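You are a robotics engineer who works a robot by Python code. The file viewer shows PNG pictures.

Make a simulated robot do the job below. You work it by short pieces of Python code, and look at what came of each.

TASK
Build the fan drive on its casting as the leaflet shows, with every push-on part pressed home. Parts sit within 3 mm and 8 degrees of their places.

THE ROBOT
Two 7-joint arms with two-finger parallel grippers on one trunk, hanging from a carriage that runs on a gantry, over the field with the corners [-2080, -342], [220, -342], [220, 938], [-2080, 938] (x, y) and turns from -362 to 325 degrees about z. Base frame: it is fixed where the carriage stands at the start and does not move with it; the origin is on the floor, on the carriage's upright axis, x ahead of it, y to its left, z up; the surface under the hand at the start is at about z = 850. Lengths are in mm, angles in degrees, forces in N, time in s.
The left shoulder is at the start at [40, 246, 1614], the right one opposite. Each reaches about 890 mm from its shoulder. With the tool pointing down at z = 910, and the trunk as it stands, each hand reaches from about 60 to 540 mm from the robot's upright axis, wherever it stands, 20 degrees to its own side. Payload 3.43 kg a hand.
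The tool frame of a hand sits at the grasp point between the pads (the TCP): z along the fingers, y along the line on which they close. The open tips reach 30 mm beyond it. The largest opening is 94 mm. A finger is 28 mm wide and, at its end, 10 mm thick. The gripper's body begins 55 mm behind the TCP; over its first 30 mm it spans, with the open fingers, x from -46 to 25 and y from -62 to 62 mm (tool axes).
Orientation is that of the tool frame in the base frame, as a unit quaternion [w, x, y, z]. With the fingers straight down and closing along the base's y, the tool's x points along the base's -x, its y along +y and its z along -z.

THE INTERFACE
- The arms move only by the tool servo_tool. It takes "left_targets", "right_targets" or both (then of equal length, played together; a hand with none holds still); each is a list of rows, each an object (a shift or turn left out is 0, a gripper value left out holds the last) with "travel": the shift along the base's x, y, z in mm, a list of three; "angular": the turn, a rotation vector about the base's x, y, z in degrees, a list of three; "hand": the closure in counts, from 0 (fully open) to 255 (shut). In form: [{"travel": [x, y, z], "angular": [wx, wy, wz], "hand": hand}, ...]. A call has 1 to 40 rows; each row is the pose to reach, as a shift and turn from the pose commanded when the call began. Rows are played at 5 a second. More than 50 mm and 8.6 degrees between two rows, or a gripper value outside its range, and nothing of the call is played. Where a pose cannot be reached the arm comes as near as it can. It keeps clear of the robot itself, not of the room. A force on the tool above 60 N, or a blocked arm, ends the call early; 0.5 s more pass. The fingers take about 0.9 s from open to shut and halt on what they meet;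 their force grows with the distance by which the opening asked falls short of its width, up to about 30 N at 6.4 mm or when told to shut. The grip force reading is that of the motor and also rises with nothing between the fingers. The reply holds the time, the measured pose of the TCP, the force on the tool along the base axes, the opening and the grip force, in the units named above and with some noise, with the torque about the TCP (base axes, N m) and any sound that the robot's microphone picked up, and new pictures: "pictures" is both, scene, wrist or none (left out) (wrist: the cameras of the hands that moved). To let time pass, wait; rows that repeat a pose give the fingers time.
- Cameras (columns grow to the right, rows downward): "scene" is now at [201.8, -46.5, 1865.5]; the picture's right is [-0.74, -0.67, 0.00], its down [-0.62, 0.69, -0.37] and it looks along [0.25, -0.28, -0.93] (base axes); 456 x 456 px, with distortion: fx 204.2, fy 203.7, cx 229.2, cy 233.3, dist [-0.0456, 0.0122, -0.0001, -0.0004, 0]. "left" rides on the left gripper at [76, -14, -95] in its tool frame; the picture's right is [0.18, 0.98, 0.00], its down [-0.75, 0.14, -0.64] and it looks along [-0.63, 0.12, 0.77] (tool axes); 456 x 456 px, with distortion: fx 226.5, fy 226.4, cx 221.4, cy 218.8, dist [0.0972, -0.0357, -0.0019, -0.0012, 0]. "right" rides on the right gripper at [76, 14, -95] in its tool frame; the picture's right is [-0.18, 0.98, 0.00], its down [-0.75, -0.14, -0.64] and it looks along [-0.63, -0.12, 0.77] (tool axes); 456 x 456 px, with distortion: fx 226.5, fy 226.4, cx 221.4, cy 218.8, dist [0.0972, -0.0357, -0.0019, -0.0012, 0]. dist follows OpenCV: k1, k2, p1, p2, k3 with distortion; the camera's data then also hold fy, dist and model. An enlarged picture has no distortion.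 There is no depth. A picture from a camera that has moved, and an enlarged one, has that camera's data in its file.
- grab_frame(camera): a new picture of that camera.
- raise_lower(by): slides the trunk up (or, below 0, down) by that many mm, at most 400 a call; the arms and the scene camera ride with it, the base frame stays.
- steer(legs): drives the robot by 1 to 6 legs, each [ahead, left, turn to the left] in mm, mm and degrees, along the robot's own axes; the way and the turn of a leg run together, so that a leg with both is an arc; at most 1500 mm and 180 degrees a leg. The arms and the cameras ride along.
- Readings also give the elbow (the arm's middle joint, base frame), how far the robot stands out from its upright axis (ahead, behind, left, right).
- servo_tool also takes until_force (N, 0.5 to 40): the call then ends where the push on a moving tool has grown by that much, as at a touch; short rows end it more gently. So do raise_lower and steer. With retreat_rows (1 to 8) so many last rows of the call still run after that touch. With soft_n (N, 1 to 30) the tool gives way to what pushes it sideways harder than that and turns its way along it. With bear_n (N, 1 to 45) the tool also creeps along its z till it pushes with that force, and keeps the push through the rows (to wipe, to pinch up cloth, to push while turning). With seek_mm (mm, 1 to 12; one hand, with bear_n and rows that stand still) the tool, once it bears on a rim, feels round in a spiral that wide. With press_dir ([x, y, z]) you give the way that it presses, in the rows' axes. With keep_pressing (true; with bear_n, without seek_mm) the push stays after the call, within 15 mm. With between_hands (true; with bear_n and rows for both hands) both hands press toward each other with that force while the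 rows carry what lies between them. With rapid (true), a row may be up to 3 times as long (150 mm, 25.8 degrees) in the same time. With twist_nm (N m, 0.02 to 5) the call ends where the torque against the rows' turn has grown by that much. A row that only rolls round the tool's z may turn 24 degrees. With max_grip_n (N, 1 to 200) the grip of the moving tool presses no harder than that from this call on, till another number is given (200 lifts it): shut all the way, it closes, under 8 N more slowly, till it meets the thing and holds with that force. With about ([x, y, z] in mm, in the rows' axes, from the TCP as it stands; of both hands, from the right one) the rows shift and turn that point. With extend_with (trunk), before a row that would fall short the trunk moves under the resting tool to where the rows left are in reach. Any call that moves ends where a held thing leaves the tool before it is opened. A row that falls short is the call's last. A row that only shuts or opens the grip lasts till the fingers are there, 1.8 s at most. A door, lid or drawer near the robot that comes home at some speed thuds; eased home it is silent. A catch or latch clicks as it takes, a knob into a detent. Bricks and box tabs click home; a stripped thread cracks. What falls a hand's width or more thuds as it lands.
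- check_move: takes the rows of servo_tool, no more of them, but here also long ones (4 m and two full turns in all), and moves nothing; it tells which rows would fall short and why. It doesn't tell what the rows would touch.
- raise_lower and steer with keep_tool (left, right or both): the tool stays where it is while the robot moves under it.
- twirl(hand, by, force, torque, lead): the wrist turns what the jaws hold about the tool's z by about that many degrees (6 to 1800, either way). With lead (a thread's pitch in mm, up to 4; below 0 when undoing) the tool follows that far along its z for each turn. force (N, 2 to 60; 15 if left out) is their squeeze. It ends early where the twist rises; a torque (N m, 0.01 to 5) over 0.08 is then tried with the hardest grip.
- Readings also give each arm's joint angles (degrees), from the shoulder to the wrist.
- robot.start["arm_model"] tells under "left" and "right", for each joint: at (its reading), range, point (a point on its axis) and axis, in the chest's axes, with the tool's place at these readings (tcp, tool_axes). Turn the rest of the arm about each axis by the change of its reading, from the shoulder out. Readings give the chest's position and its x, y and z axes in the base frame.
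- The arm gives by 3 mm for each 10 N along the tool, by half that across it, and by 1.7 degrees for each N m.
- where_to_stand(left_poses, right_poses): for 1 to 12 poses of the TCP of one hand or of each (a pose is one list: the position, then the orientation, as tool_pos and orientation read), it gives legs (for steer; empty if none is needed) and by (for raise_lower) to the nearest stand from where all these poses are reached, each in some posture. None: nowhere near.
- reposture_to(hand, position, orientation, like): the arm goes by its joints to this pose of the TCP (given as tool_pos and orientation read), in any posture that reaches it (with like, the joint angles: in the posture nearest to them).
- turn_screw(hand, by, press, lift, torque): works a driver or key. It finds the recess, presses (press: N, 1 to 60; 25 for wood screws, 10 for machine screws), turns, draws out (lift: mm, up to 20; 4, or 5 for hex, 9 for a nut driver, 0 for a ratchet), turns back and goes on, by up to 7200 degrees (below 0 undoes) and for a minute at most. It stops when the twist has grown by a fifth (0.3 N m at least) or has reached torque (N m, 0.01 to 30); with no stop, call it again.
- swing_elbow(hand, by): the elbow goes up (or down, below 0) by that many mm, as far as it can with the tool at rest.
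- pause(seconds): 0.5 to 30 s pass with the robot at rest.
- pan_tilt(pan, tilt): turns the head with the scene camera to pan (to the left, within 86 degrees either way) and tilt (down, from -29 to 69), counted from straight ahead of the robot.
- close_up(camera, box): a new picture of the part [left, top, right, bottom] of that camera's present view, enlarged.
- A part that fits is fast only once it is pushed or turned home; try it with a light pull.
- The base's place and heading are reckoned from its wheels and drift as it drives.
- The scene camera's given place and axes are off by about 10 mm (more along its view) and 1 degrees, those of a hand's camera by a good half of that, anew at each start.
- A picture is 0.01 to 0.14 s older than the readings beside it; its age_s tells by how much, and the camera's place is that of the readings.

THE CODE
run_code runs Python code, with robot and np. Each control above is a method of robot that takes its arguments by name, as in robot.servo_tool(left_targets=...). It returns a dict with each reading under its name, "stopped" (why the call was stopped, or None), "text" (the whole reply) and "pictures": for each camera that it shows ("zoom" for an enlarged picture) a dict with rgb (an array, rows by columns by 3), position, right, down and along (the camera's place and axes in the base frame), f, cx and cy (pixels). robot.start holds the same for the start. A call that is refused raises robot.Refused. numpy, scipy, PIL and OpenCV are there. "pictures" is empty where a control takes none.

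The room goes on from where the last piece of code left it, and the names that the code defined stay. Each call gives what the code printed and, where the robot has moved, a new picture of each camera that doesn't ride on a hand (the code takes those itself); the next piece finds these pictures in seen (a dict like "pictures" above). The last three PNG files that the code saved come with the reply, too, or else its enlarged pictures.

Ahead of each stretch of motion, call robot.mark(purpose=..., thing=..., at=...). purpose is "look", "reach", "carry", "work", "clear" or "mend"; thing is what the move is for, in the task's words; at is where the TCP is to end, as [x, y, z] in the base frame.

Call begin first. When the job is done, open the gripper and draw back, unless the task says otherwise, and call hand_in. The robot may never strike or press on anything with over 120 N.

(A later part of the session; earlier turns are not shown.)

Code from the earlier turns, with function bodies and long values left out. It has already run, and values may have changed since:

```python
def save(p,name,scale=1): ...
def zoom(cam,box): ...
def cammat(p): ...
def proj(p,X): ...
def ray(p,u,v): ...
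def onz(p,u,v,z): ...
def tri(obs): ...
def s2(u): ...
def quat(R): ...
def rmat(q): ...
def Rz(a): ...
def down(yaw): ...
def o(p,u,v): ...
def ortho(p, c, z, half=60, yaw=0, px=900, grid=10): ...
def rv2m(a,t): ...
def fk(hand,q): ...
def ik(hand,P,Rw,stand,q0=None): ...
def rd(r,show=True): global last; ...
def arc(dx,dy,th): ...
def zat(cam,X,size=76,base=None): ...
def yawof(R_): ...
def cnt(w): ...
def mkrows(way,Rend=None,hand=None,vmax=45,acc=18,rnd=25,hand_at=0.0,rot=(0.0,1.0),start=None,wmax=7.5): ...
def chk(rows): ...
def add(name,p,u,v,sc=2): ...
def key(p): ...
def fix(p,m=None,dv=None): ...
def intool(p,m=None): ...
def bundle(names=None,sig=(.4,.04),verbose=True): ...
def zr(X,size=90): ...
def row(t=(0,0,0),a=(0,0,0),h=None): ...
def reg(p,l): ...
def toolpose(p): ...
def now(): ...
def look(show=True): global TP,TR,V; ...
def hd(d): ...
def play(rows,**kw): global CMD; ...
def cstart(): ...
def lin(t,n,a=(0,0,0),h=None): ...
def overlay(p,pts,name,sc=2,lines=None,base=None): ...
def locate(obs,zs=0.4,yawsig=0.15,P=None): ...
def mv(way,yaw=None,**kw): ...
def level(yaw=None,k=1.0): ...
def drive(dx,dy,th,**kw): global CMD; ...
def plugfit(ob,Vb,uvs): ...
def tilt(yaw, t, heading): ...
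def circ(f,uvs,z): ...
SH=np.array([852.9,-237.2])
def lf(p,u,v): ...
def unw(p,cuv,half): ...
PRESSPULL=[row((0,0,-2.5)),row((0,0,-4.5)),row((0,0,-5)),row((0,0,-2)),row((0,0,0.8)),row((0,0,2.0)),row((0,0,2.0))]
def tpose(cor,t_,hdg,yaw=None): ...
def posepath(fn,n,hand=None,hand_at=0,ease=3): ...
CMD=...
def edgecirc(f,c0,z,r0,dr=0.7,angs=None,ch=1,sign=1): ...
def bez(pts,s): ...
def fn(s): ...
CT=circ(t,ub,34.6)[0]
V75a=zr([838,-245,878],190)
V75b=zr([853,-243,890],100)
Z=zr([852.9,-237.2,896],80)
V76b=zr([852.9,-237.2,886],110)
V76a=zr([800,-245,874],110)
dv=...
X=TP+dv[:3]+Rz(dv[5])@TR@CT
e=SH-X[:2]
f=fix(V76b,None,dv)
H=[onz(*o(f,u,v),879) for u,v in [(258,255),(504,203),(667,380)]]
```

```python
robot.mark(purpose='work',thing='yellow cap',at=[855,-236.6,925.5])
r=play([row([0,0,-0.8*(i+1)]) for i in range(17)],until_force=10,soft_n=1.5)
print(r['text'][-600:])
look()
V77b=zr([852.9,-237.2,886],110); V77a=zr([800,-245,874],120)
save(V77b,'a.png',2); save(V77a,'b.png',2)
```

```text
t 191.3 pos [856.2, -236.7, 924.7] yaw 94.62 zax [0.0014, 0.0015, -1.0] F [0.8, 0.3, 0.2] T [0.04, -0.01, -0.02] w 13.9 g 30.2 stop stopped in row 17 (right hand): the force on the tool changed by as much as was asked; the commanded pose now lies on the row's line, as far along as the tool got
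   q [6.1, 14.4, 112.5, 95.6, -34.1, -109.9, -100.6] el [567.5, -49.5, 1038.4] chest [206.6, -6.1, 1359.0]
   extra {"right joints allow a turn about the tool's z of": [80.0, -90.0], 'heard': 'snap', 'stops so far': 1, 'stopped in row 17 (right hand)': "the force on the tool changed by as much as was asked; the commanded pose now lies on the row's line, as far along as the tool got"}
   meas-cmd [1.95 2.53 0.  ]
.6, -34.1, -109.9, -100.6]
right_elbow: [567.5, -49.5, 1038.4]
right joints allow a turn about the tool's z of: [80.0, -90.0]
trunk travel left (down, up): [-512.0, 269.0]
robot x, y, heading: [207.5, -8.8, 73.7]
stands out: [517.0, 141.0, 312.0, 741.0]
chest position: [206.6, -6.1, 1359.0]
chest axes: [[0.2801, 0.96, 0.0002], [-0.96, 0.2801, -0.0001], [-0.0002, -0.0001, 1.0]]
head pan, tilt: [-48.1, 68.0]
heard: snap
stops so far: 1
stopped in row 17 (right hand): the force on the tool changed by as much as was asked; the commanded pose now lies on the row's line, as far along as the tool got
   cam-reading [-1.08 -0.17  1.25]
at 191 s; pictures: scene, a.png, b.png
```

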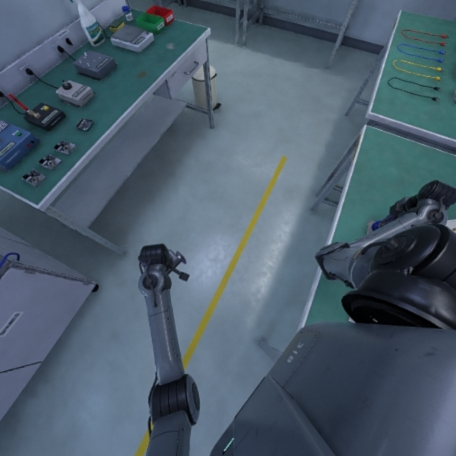

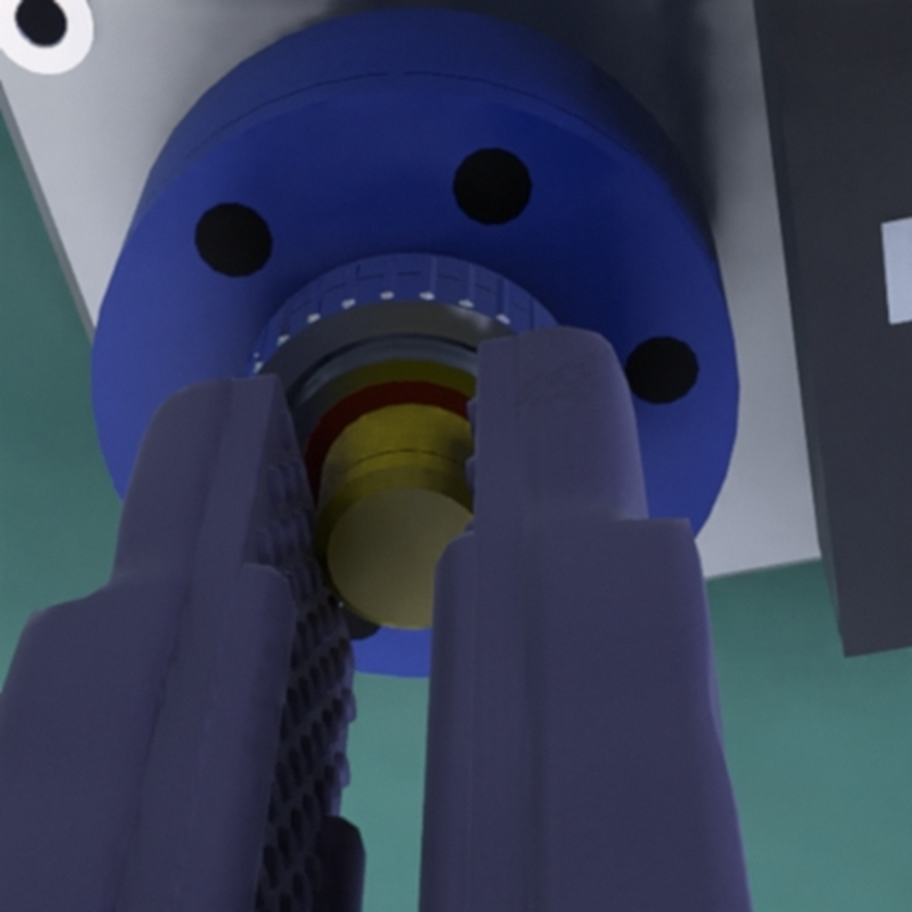

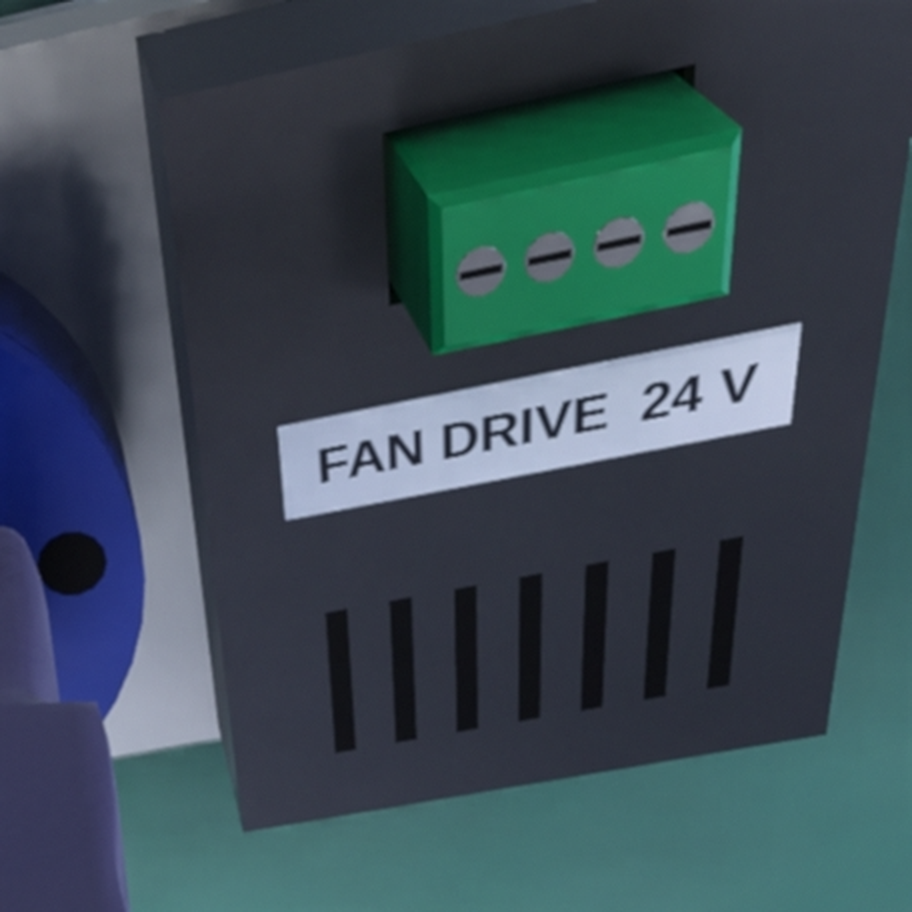

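```python
dv=locate([('scr2',V77b,41,20),('CV3',V77a,244,830),('L4',V77a,277,426),('L3',V77a,286,520),('L1',V77a,802,322),('L2',V77a,791,423),('CV2',V77a,827,733)],zs=1.5,yawsig=1.5)
print('cap bottom',TP+dv[:3]+Rz(dv[5])@TR@CT)
robot.mark(purpose='work',thing='yellow cap',at=[856,-236.7,925.5])
r=play(PRESSPULL)
look()
V78b=zr([852.9,-237.2,886],110); V78a=zr([800,-245,874],120)
save(V78b,'a.png',2); save(V78a,'b.png',2)
```

```text
view shift [-3.48 -0.3  -1.07  0.04] -> tool [ 852.72 -237.    923.63] res [ 1.8 -0.5  1.4  0.9 -1.6 -0.8 -2.  -0.5 -0.  -0.8 -0.6  0.2  1.3  1.8
 -0.7  0. ]
cap bottom [ 853.   -236.66  889.03]
t 192.7 pos [855.2, -236.9, 925.3] yaw 94.62 zax [-0.0014, -0.0015, -1.0] F [-1.0, 0.0, -3.0] T [-0.01, 0.0, -0.03] w 13.9 g 30.1 stop None
   q [6.0, 14.6, 112.2, 95.4, -34.0, -109.9, -100.4] el [569.1, -51.0, 1038.2] chest [206.3, -6.3, 1358.9]
   extra {"right joints allow a turn about the tool's z of": [80.0, -90.0], 'stops so far': 1}
   meas-cmd [ 0.95  2.33 -1.4 ]
   cam-reading [-0.01  0.33  0.05]
at 193 s; pictures: scene, a.png, b.png
```

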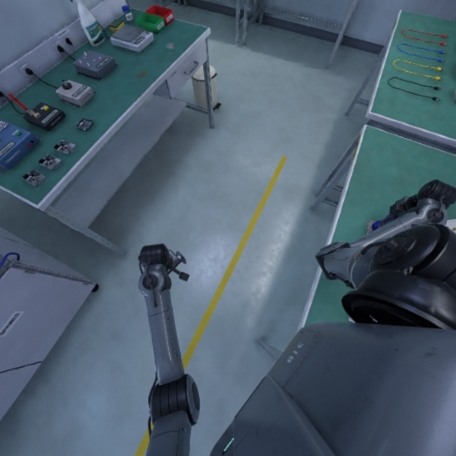

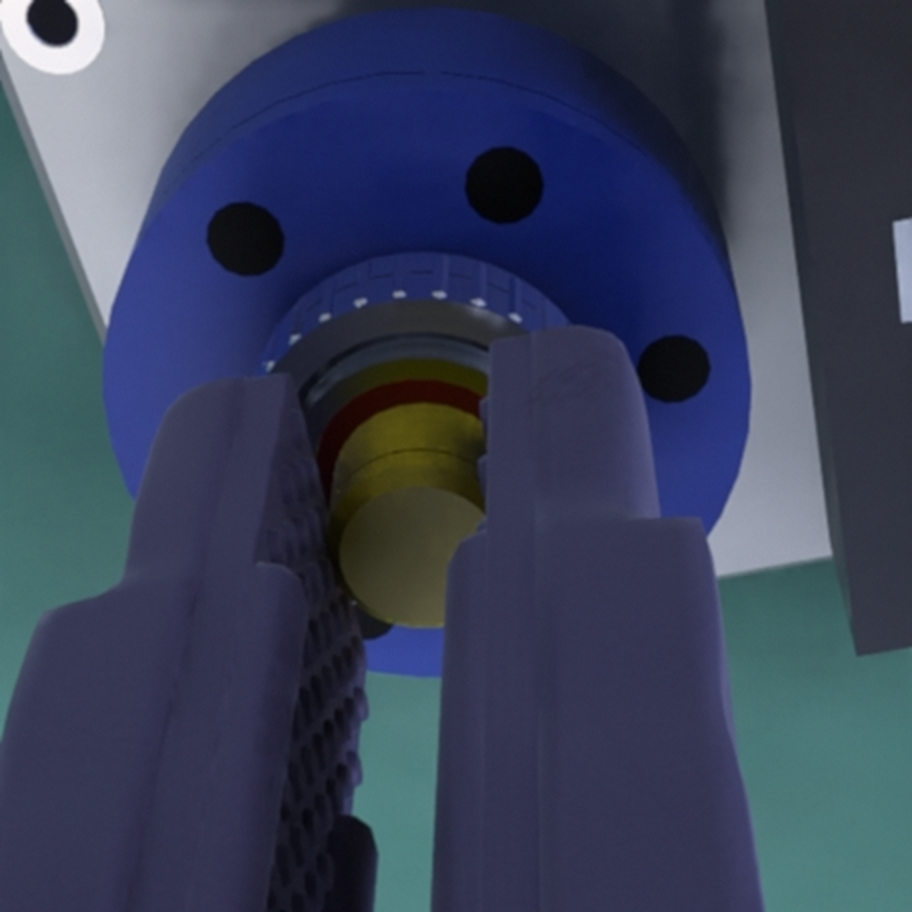

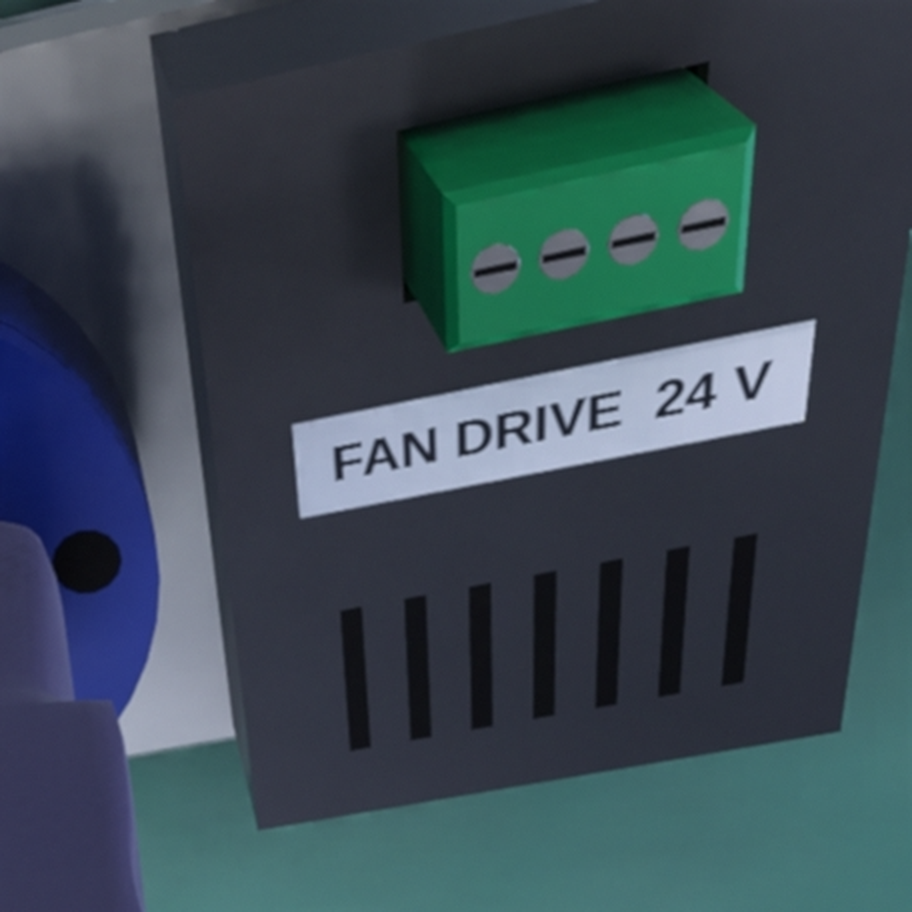

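```python
for end in ([0,0,140],[-30,-40,140],[-60,-50,130],[0,-60,130],[30,-60,130]):
    rows=mv([CMD+[0,0,40],CMD+end])
    print(end,len(rows)); chk(rows)
```

```text
[0, 0, 140] 6
6 rows: right hand would fall short: row 3, 4, 5, 6 (row 3: joint 6 at its end (1 is at the shoulder); short by 24.0 mm and 0.0 degrees; another posture of the arm reaches the last pose; with extend_with the robot looks for a place from which the rows are in reach)
[-30, -40, 140] 6
6 rows: right hand would fall short: row 3, 4, 5, 6 (row 3: joint 6 at its end (1 is at the shoulder); short by 28.0 mm and 0.0 degrees; another posture of the arm reaches the last pose; with extend_with the robot looks for a place from which the rows are in reach)
[-60, -50, 130] 6
6 rows: right hand would fall short: row 3, 4, 5, 6 (row 3: joint 6 at its end (1 is at the shoulder); short by 30.0 mm and 0.0 degrees; another posture of the arm reaches the last pose; with extend_with the robot looks for a place from which the rows are in reach)
[0, -60, 130] 6
6 rows: right hand would fall short: row 3, 4, 5, 6 (row 3: joint 6 at its end (1 is at the shoulder); short by 24.0 mm and 0.0 degrees; another posture of the arm reaches the last pose; with extend_with the robot looks for a place from which the rows are in reach)
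[30, -60, 130] 6
6 rows: right hand would fall short: row 3, 4, 5, 6 (row 3: joint 6 at its end (1 is at the shoulder); short by 24.0 mm and 0.0 degrees; another posture of the arm reaches the last pose; with extend_with the robot looks for a place from which the rows are in reach)
at 193 s; pictures: scene
```

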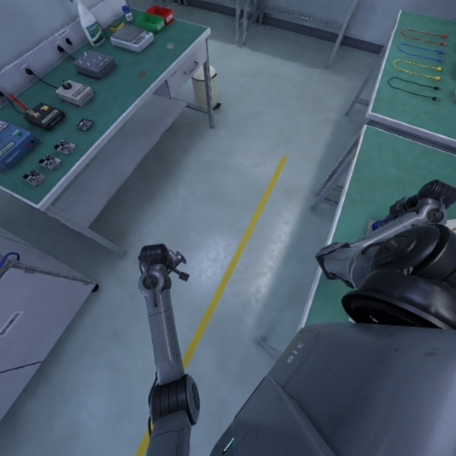

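```python
robot.mark(purpose='clear',thing='yellow cap',at=[855.5,-236.8,1075])
r=play([row([0,0,-1.2],h=cnt(45)),row([0,0,-1.2],h=cnt(45))])
w=[v for k,v in r.items() if 'right' in k and 'open' in k]
print(w, [k for k in r.keys()])
look(); Z=zr([852.9,-237.2,886],110); save(Z,'a.png',2); Vopen=Z
```

```text
t 193.7 pos [855.4, -236.8, 925.6] yaw 94.62 zax [0.0, -0.0, -1.0] F [-0.7, -0.2, -0.1] T [-0.01, -0.02, 0.01] w 44.8 g 0.0 stop None
   q [5.9, 14.6, 112.2, 95.4, -34.0, -109.9, -100.4] el [569.1, -51.0, 1038.2] chest [206.5, -6.2, 1359.1]
   extra {"right joints allow a turn about the tool's z of": [80.0, -90.0], 'stops so far': 1}
   meas-cmd [1.15 2.43 0.1 ]
[] ['stopped', 'text', 'time_s', 'left_tool_pos', 'left_orientation', 'left_ft_force', 'left_torque', 'left_width', 'left_grip_force', 'left_joint angles', 'left_elbow', 'right_tool_pos', 'right_orientation', 'right_ft_force', 'right_torque', 'right_width', 'right_grip_force', 'right_joint angles', 'right_elbow', "right joints allow a turn about the tool's z of", 'trunk travel left (down, up)', 'robot x, y, heading', 'stands out', 'chest position', 'chest axes', 'head pan, tilt', 'stops so far', 'pictures']
   cam-reading [0.09 0.31 0.03]
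at 194 s; pictures: scene, a.png
```

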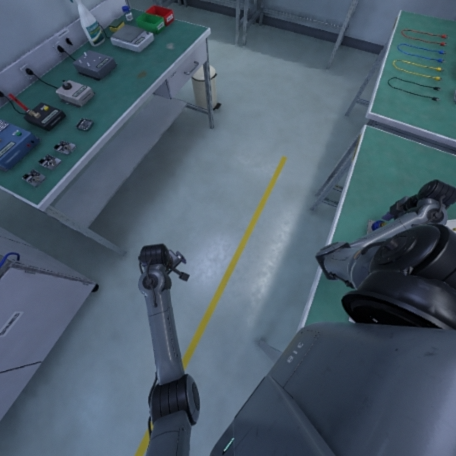

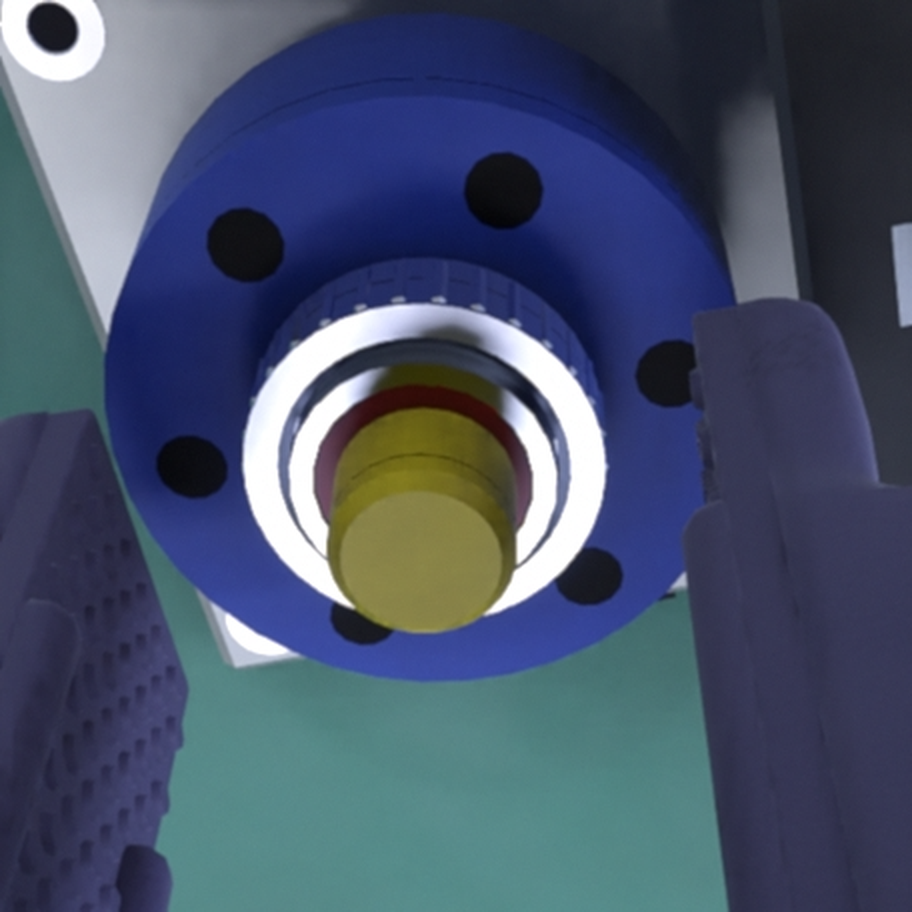

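```python
r=rd(robot.raise_lower(by=160))
look(); save(V,'a.png',2)
Z=zr([820,-242,872],130); save(Z,'b.png',2)
S=zat('scene',[820,-242,872],76); save(S,'c.png',2)
```

```text
t 196.2 pos [856.6, -236.2, 1084.1] yaw 94.62 zax [0.0, -0.0, -1.0] F [-0.1, -0.5, 0.9] T [-0.07, 0.01, -0.01] w 44.8 g 0.0 stop None
   q [5.9, 14.6, 112.3, 95.2, -34.2, -109.8, -100.2] el [571.3, -49.3, 1201.4] chest [206.9, -7.8, 1519.3]
   extra {'stops so far': 1}
   cam-reading [-0.96 -1.76  0.85]
at 196 s; pictures: scene, a.png, b.png, c.png
```

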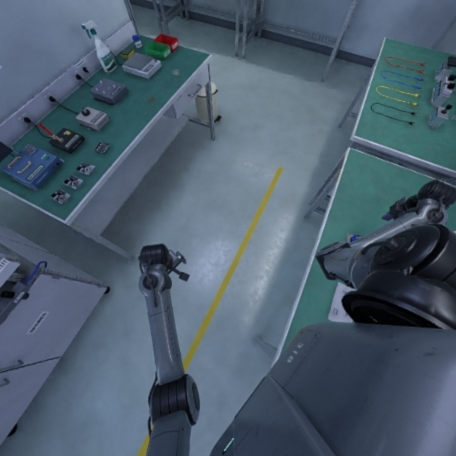

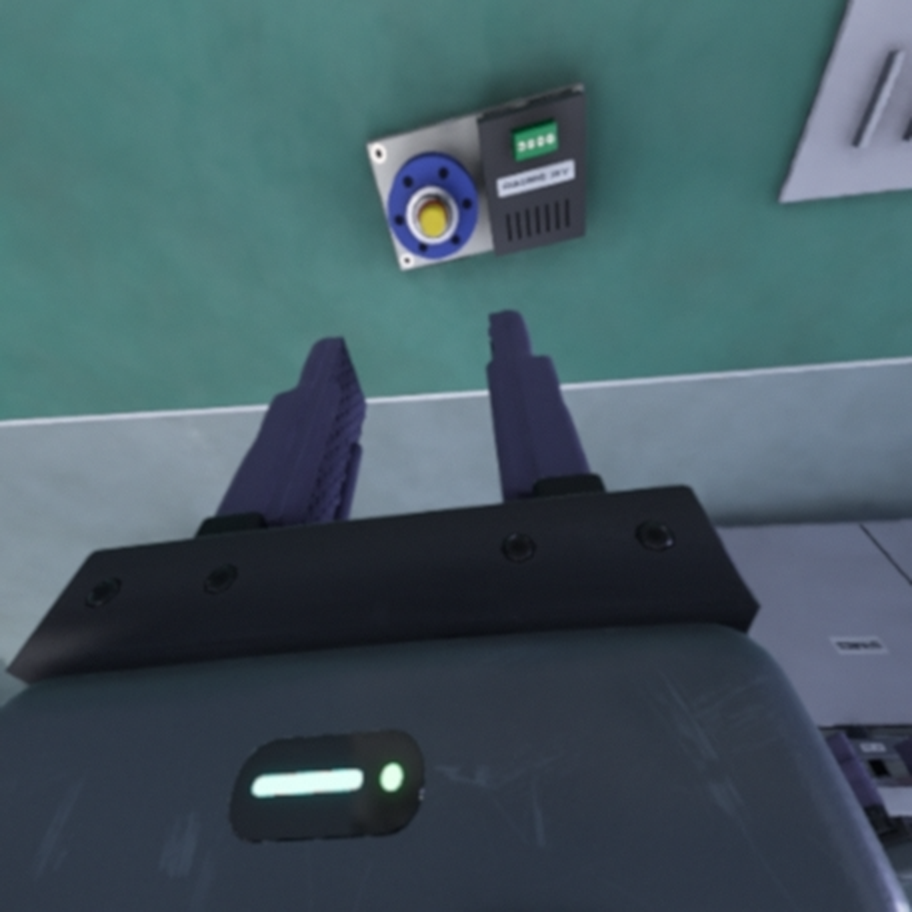

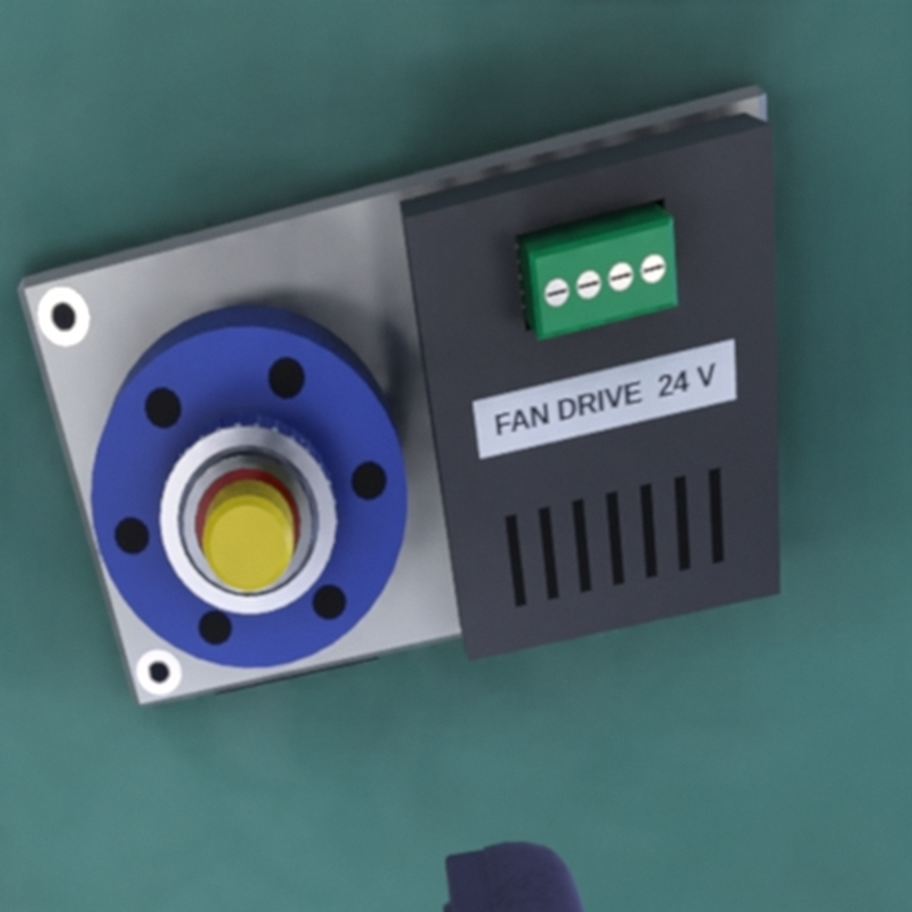

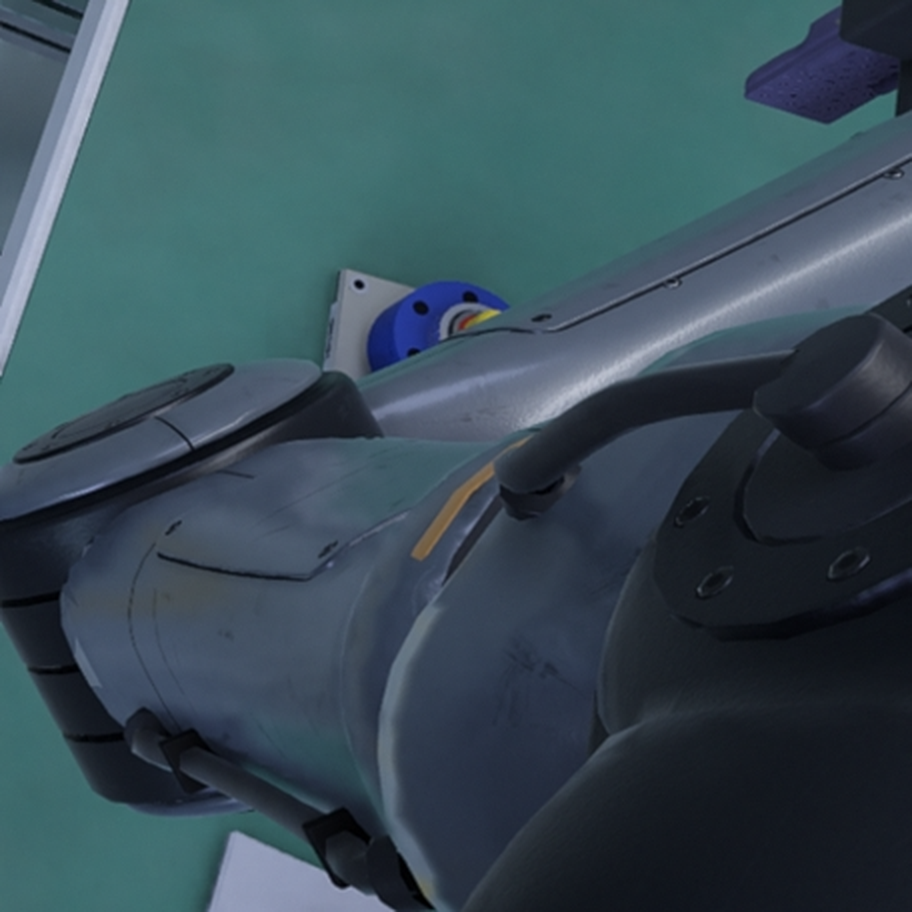

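Request:
hand_in()

```text
Handed in.
```

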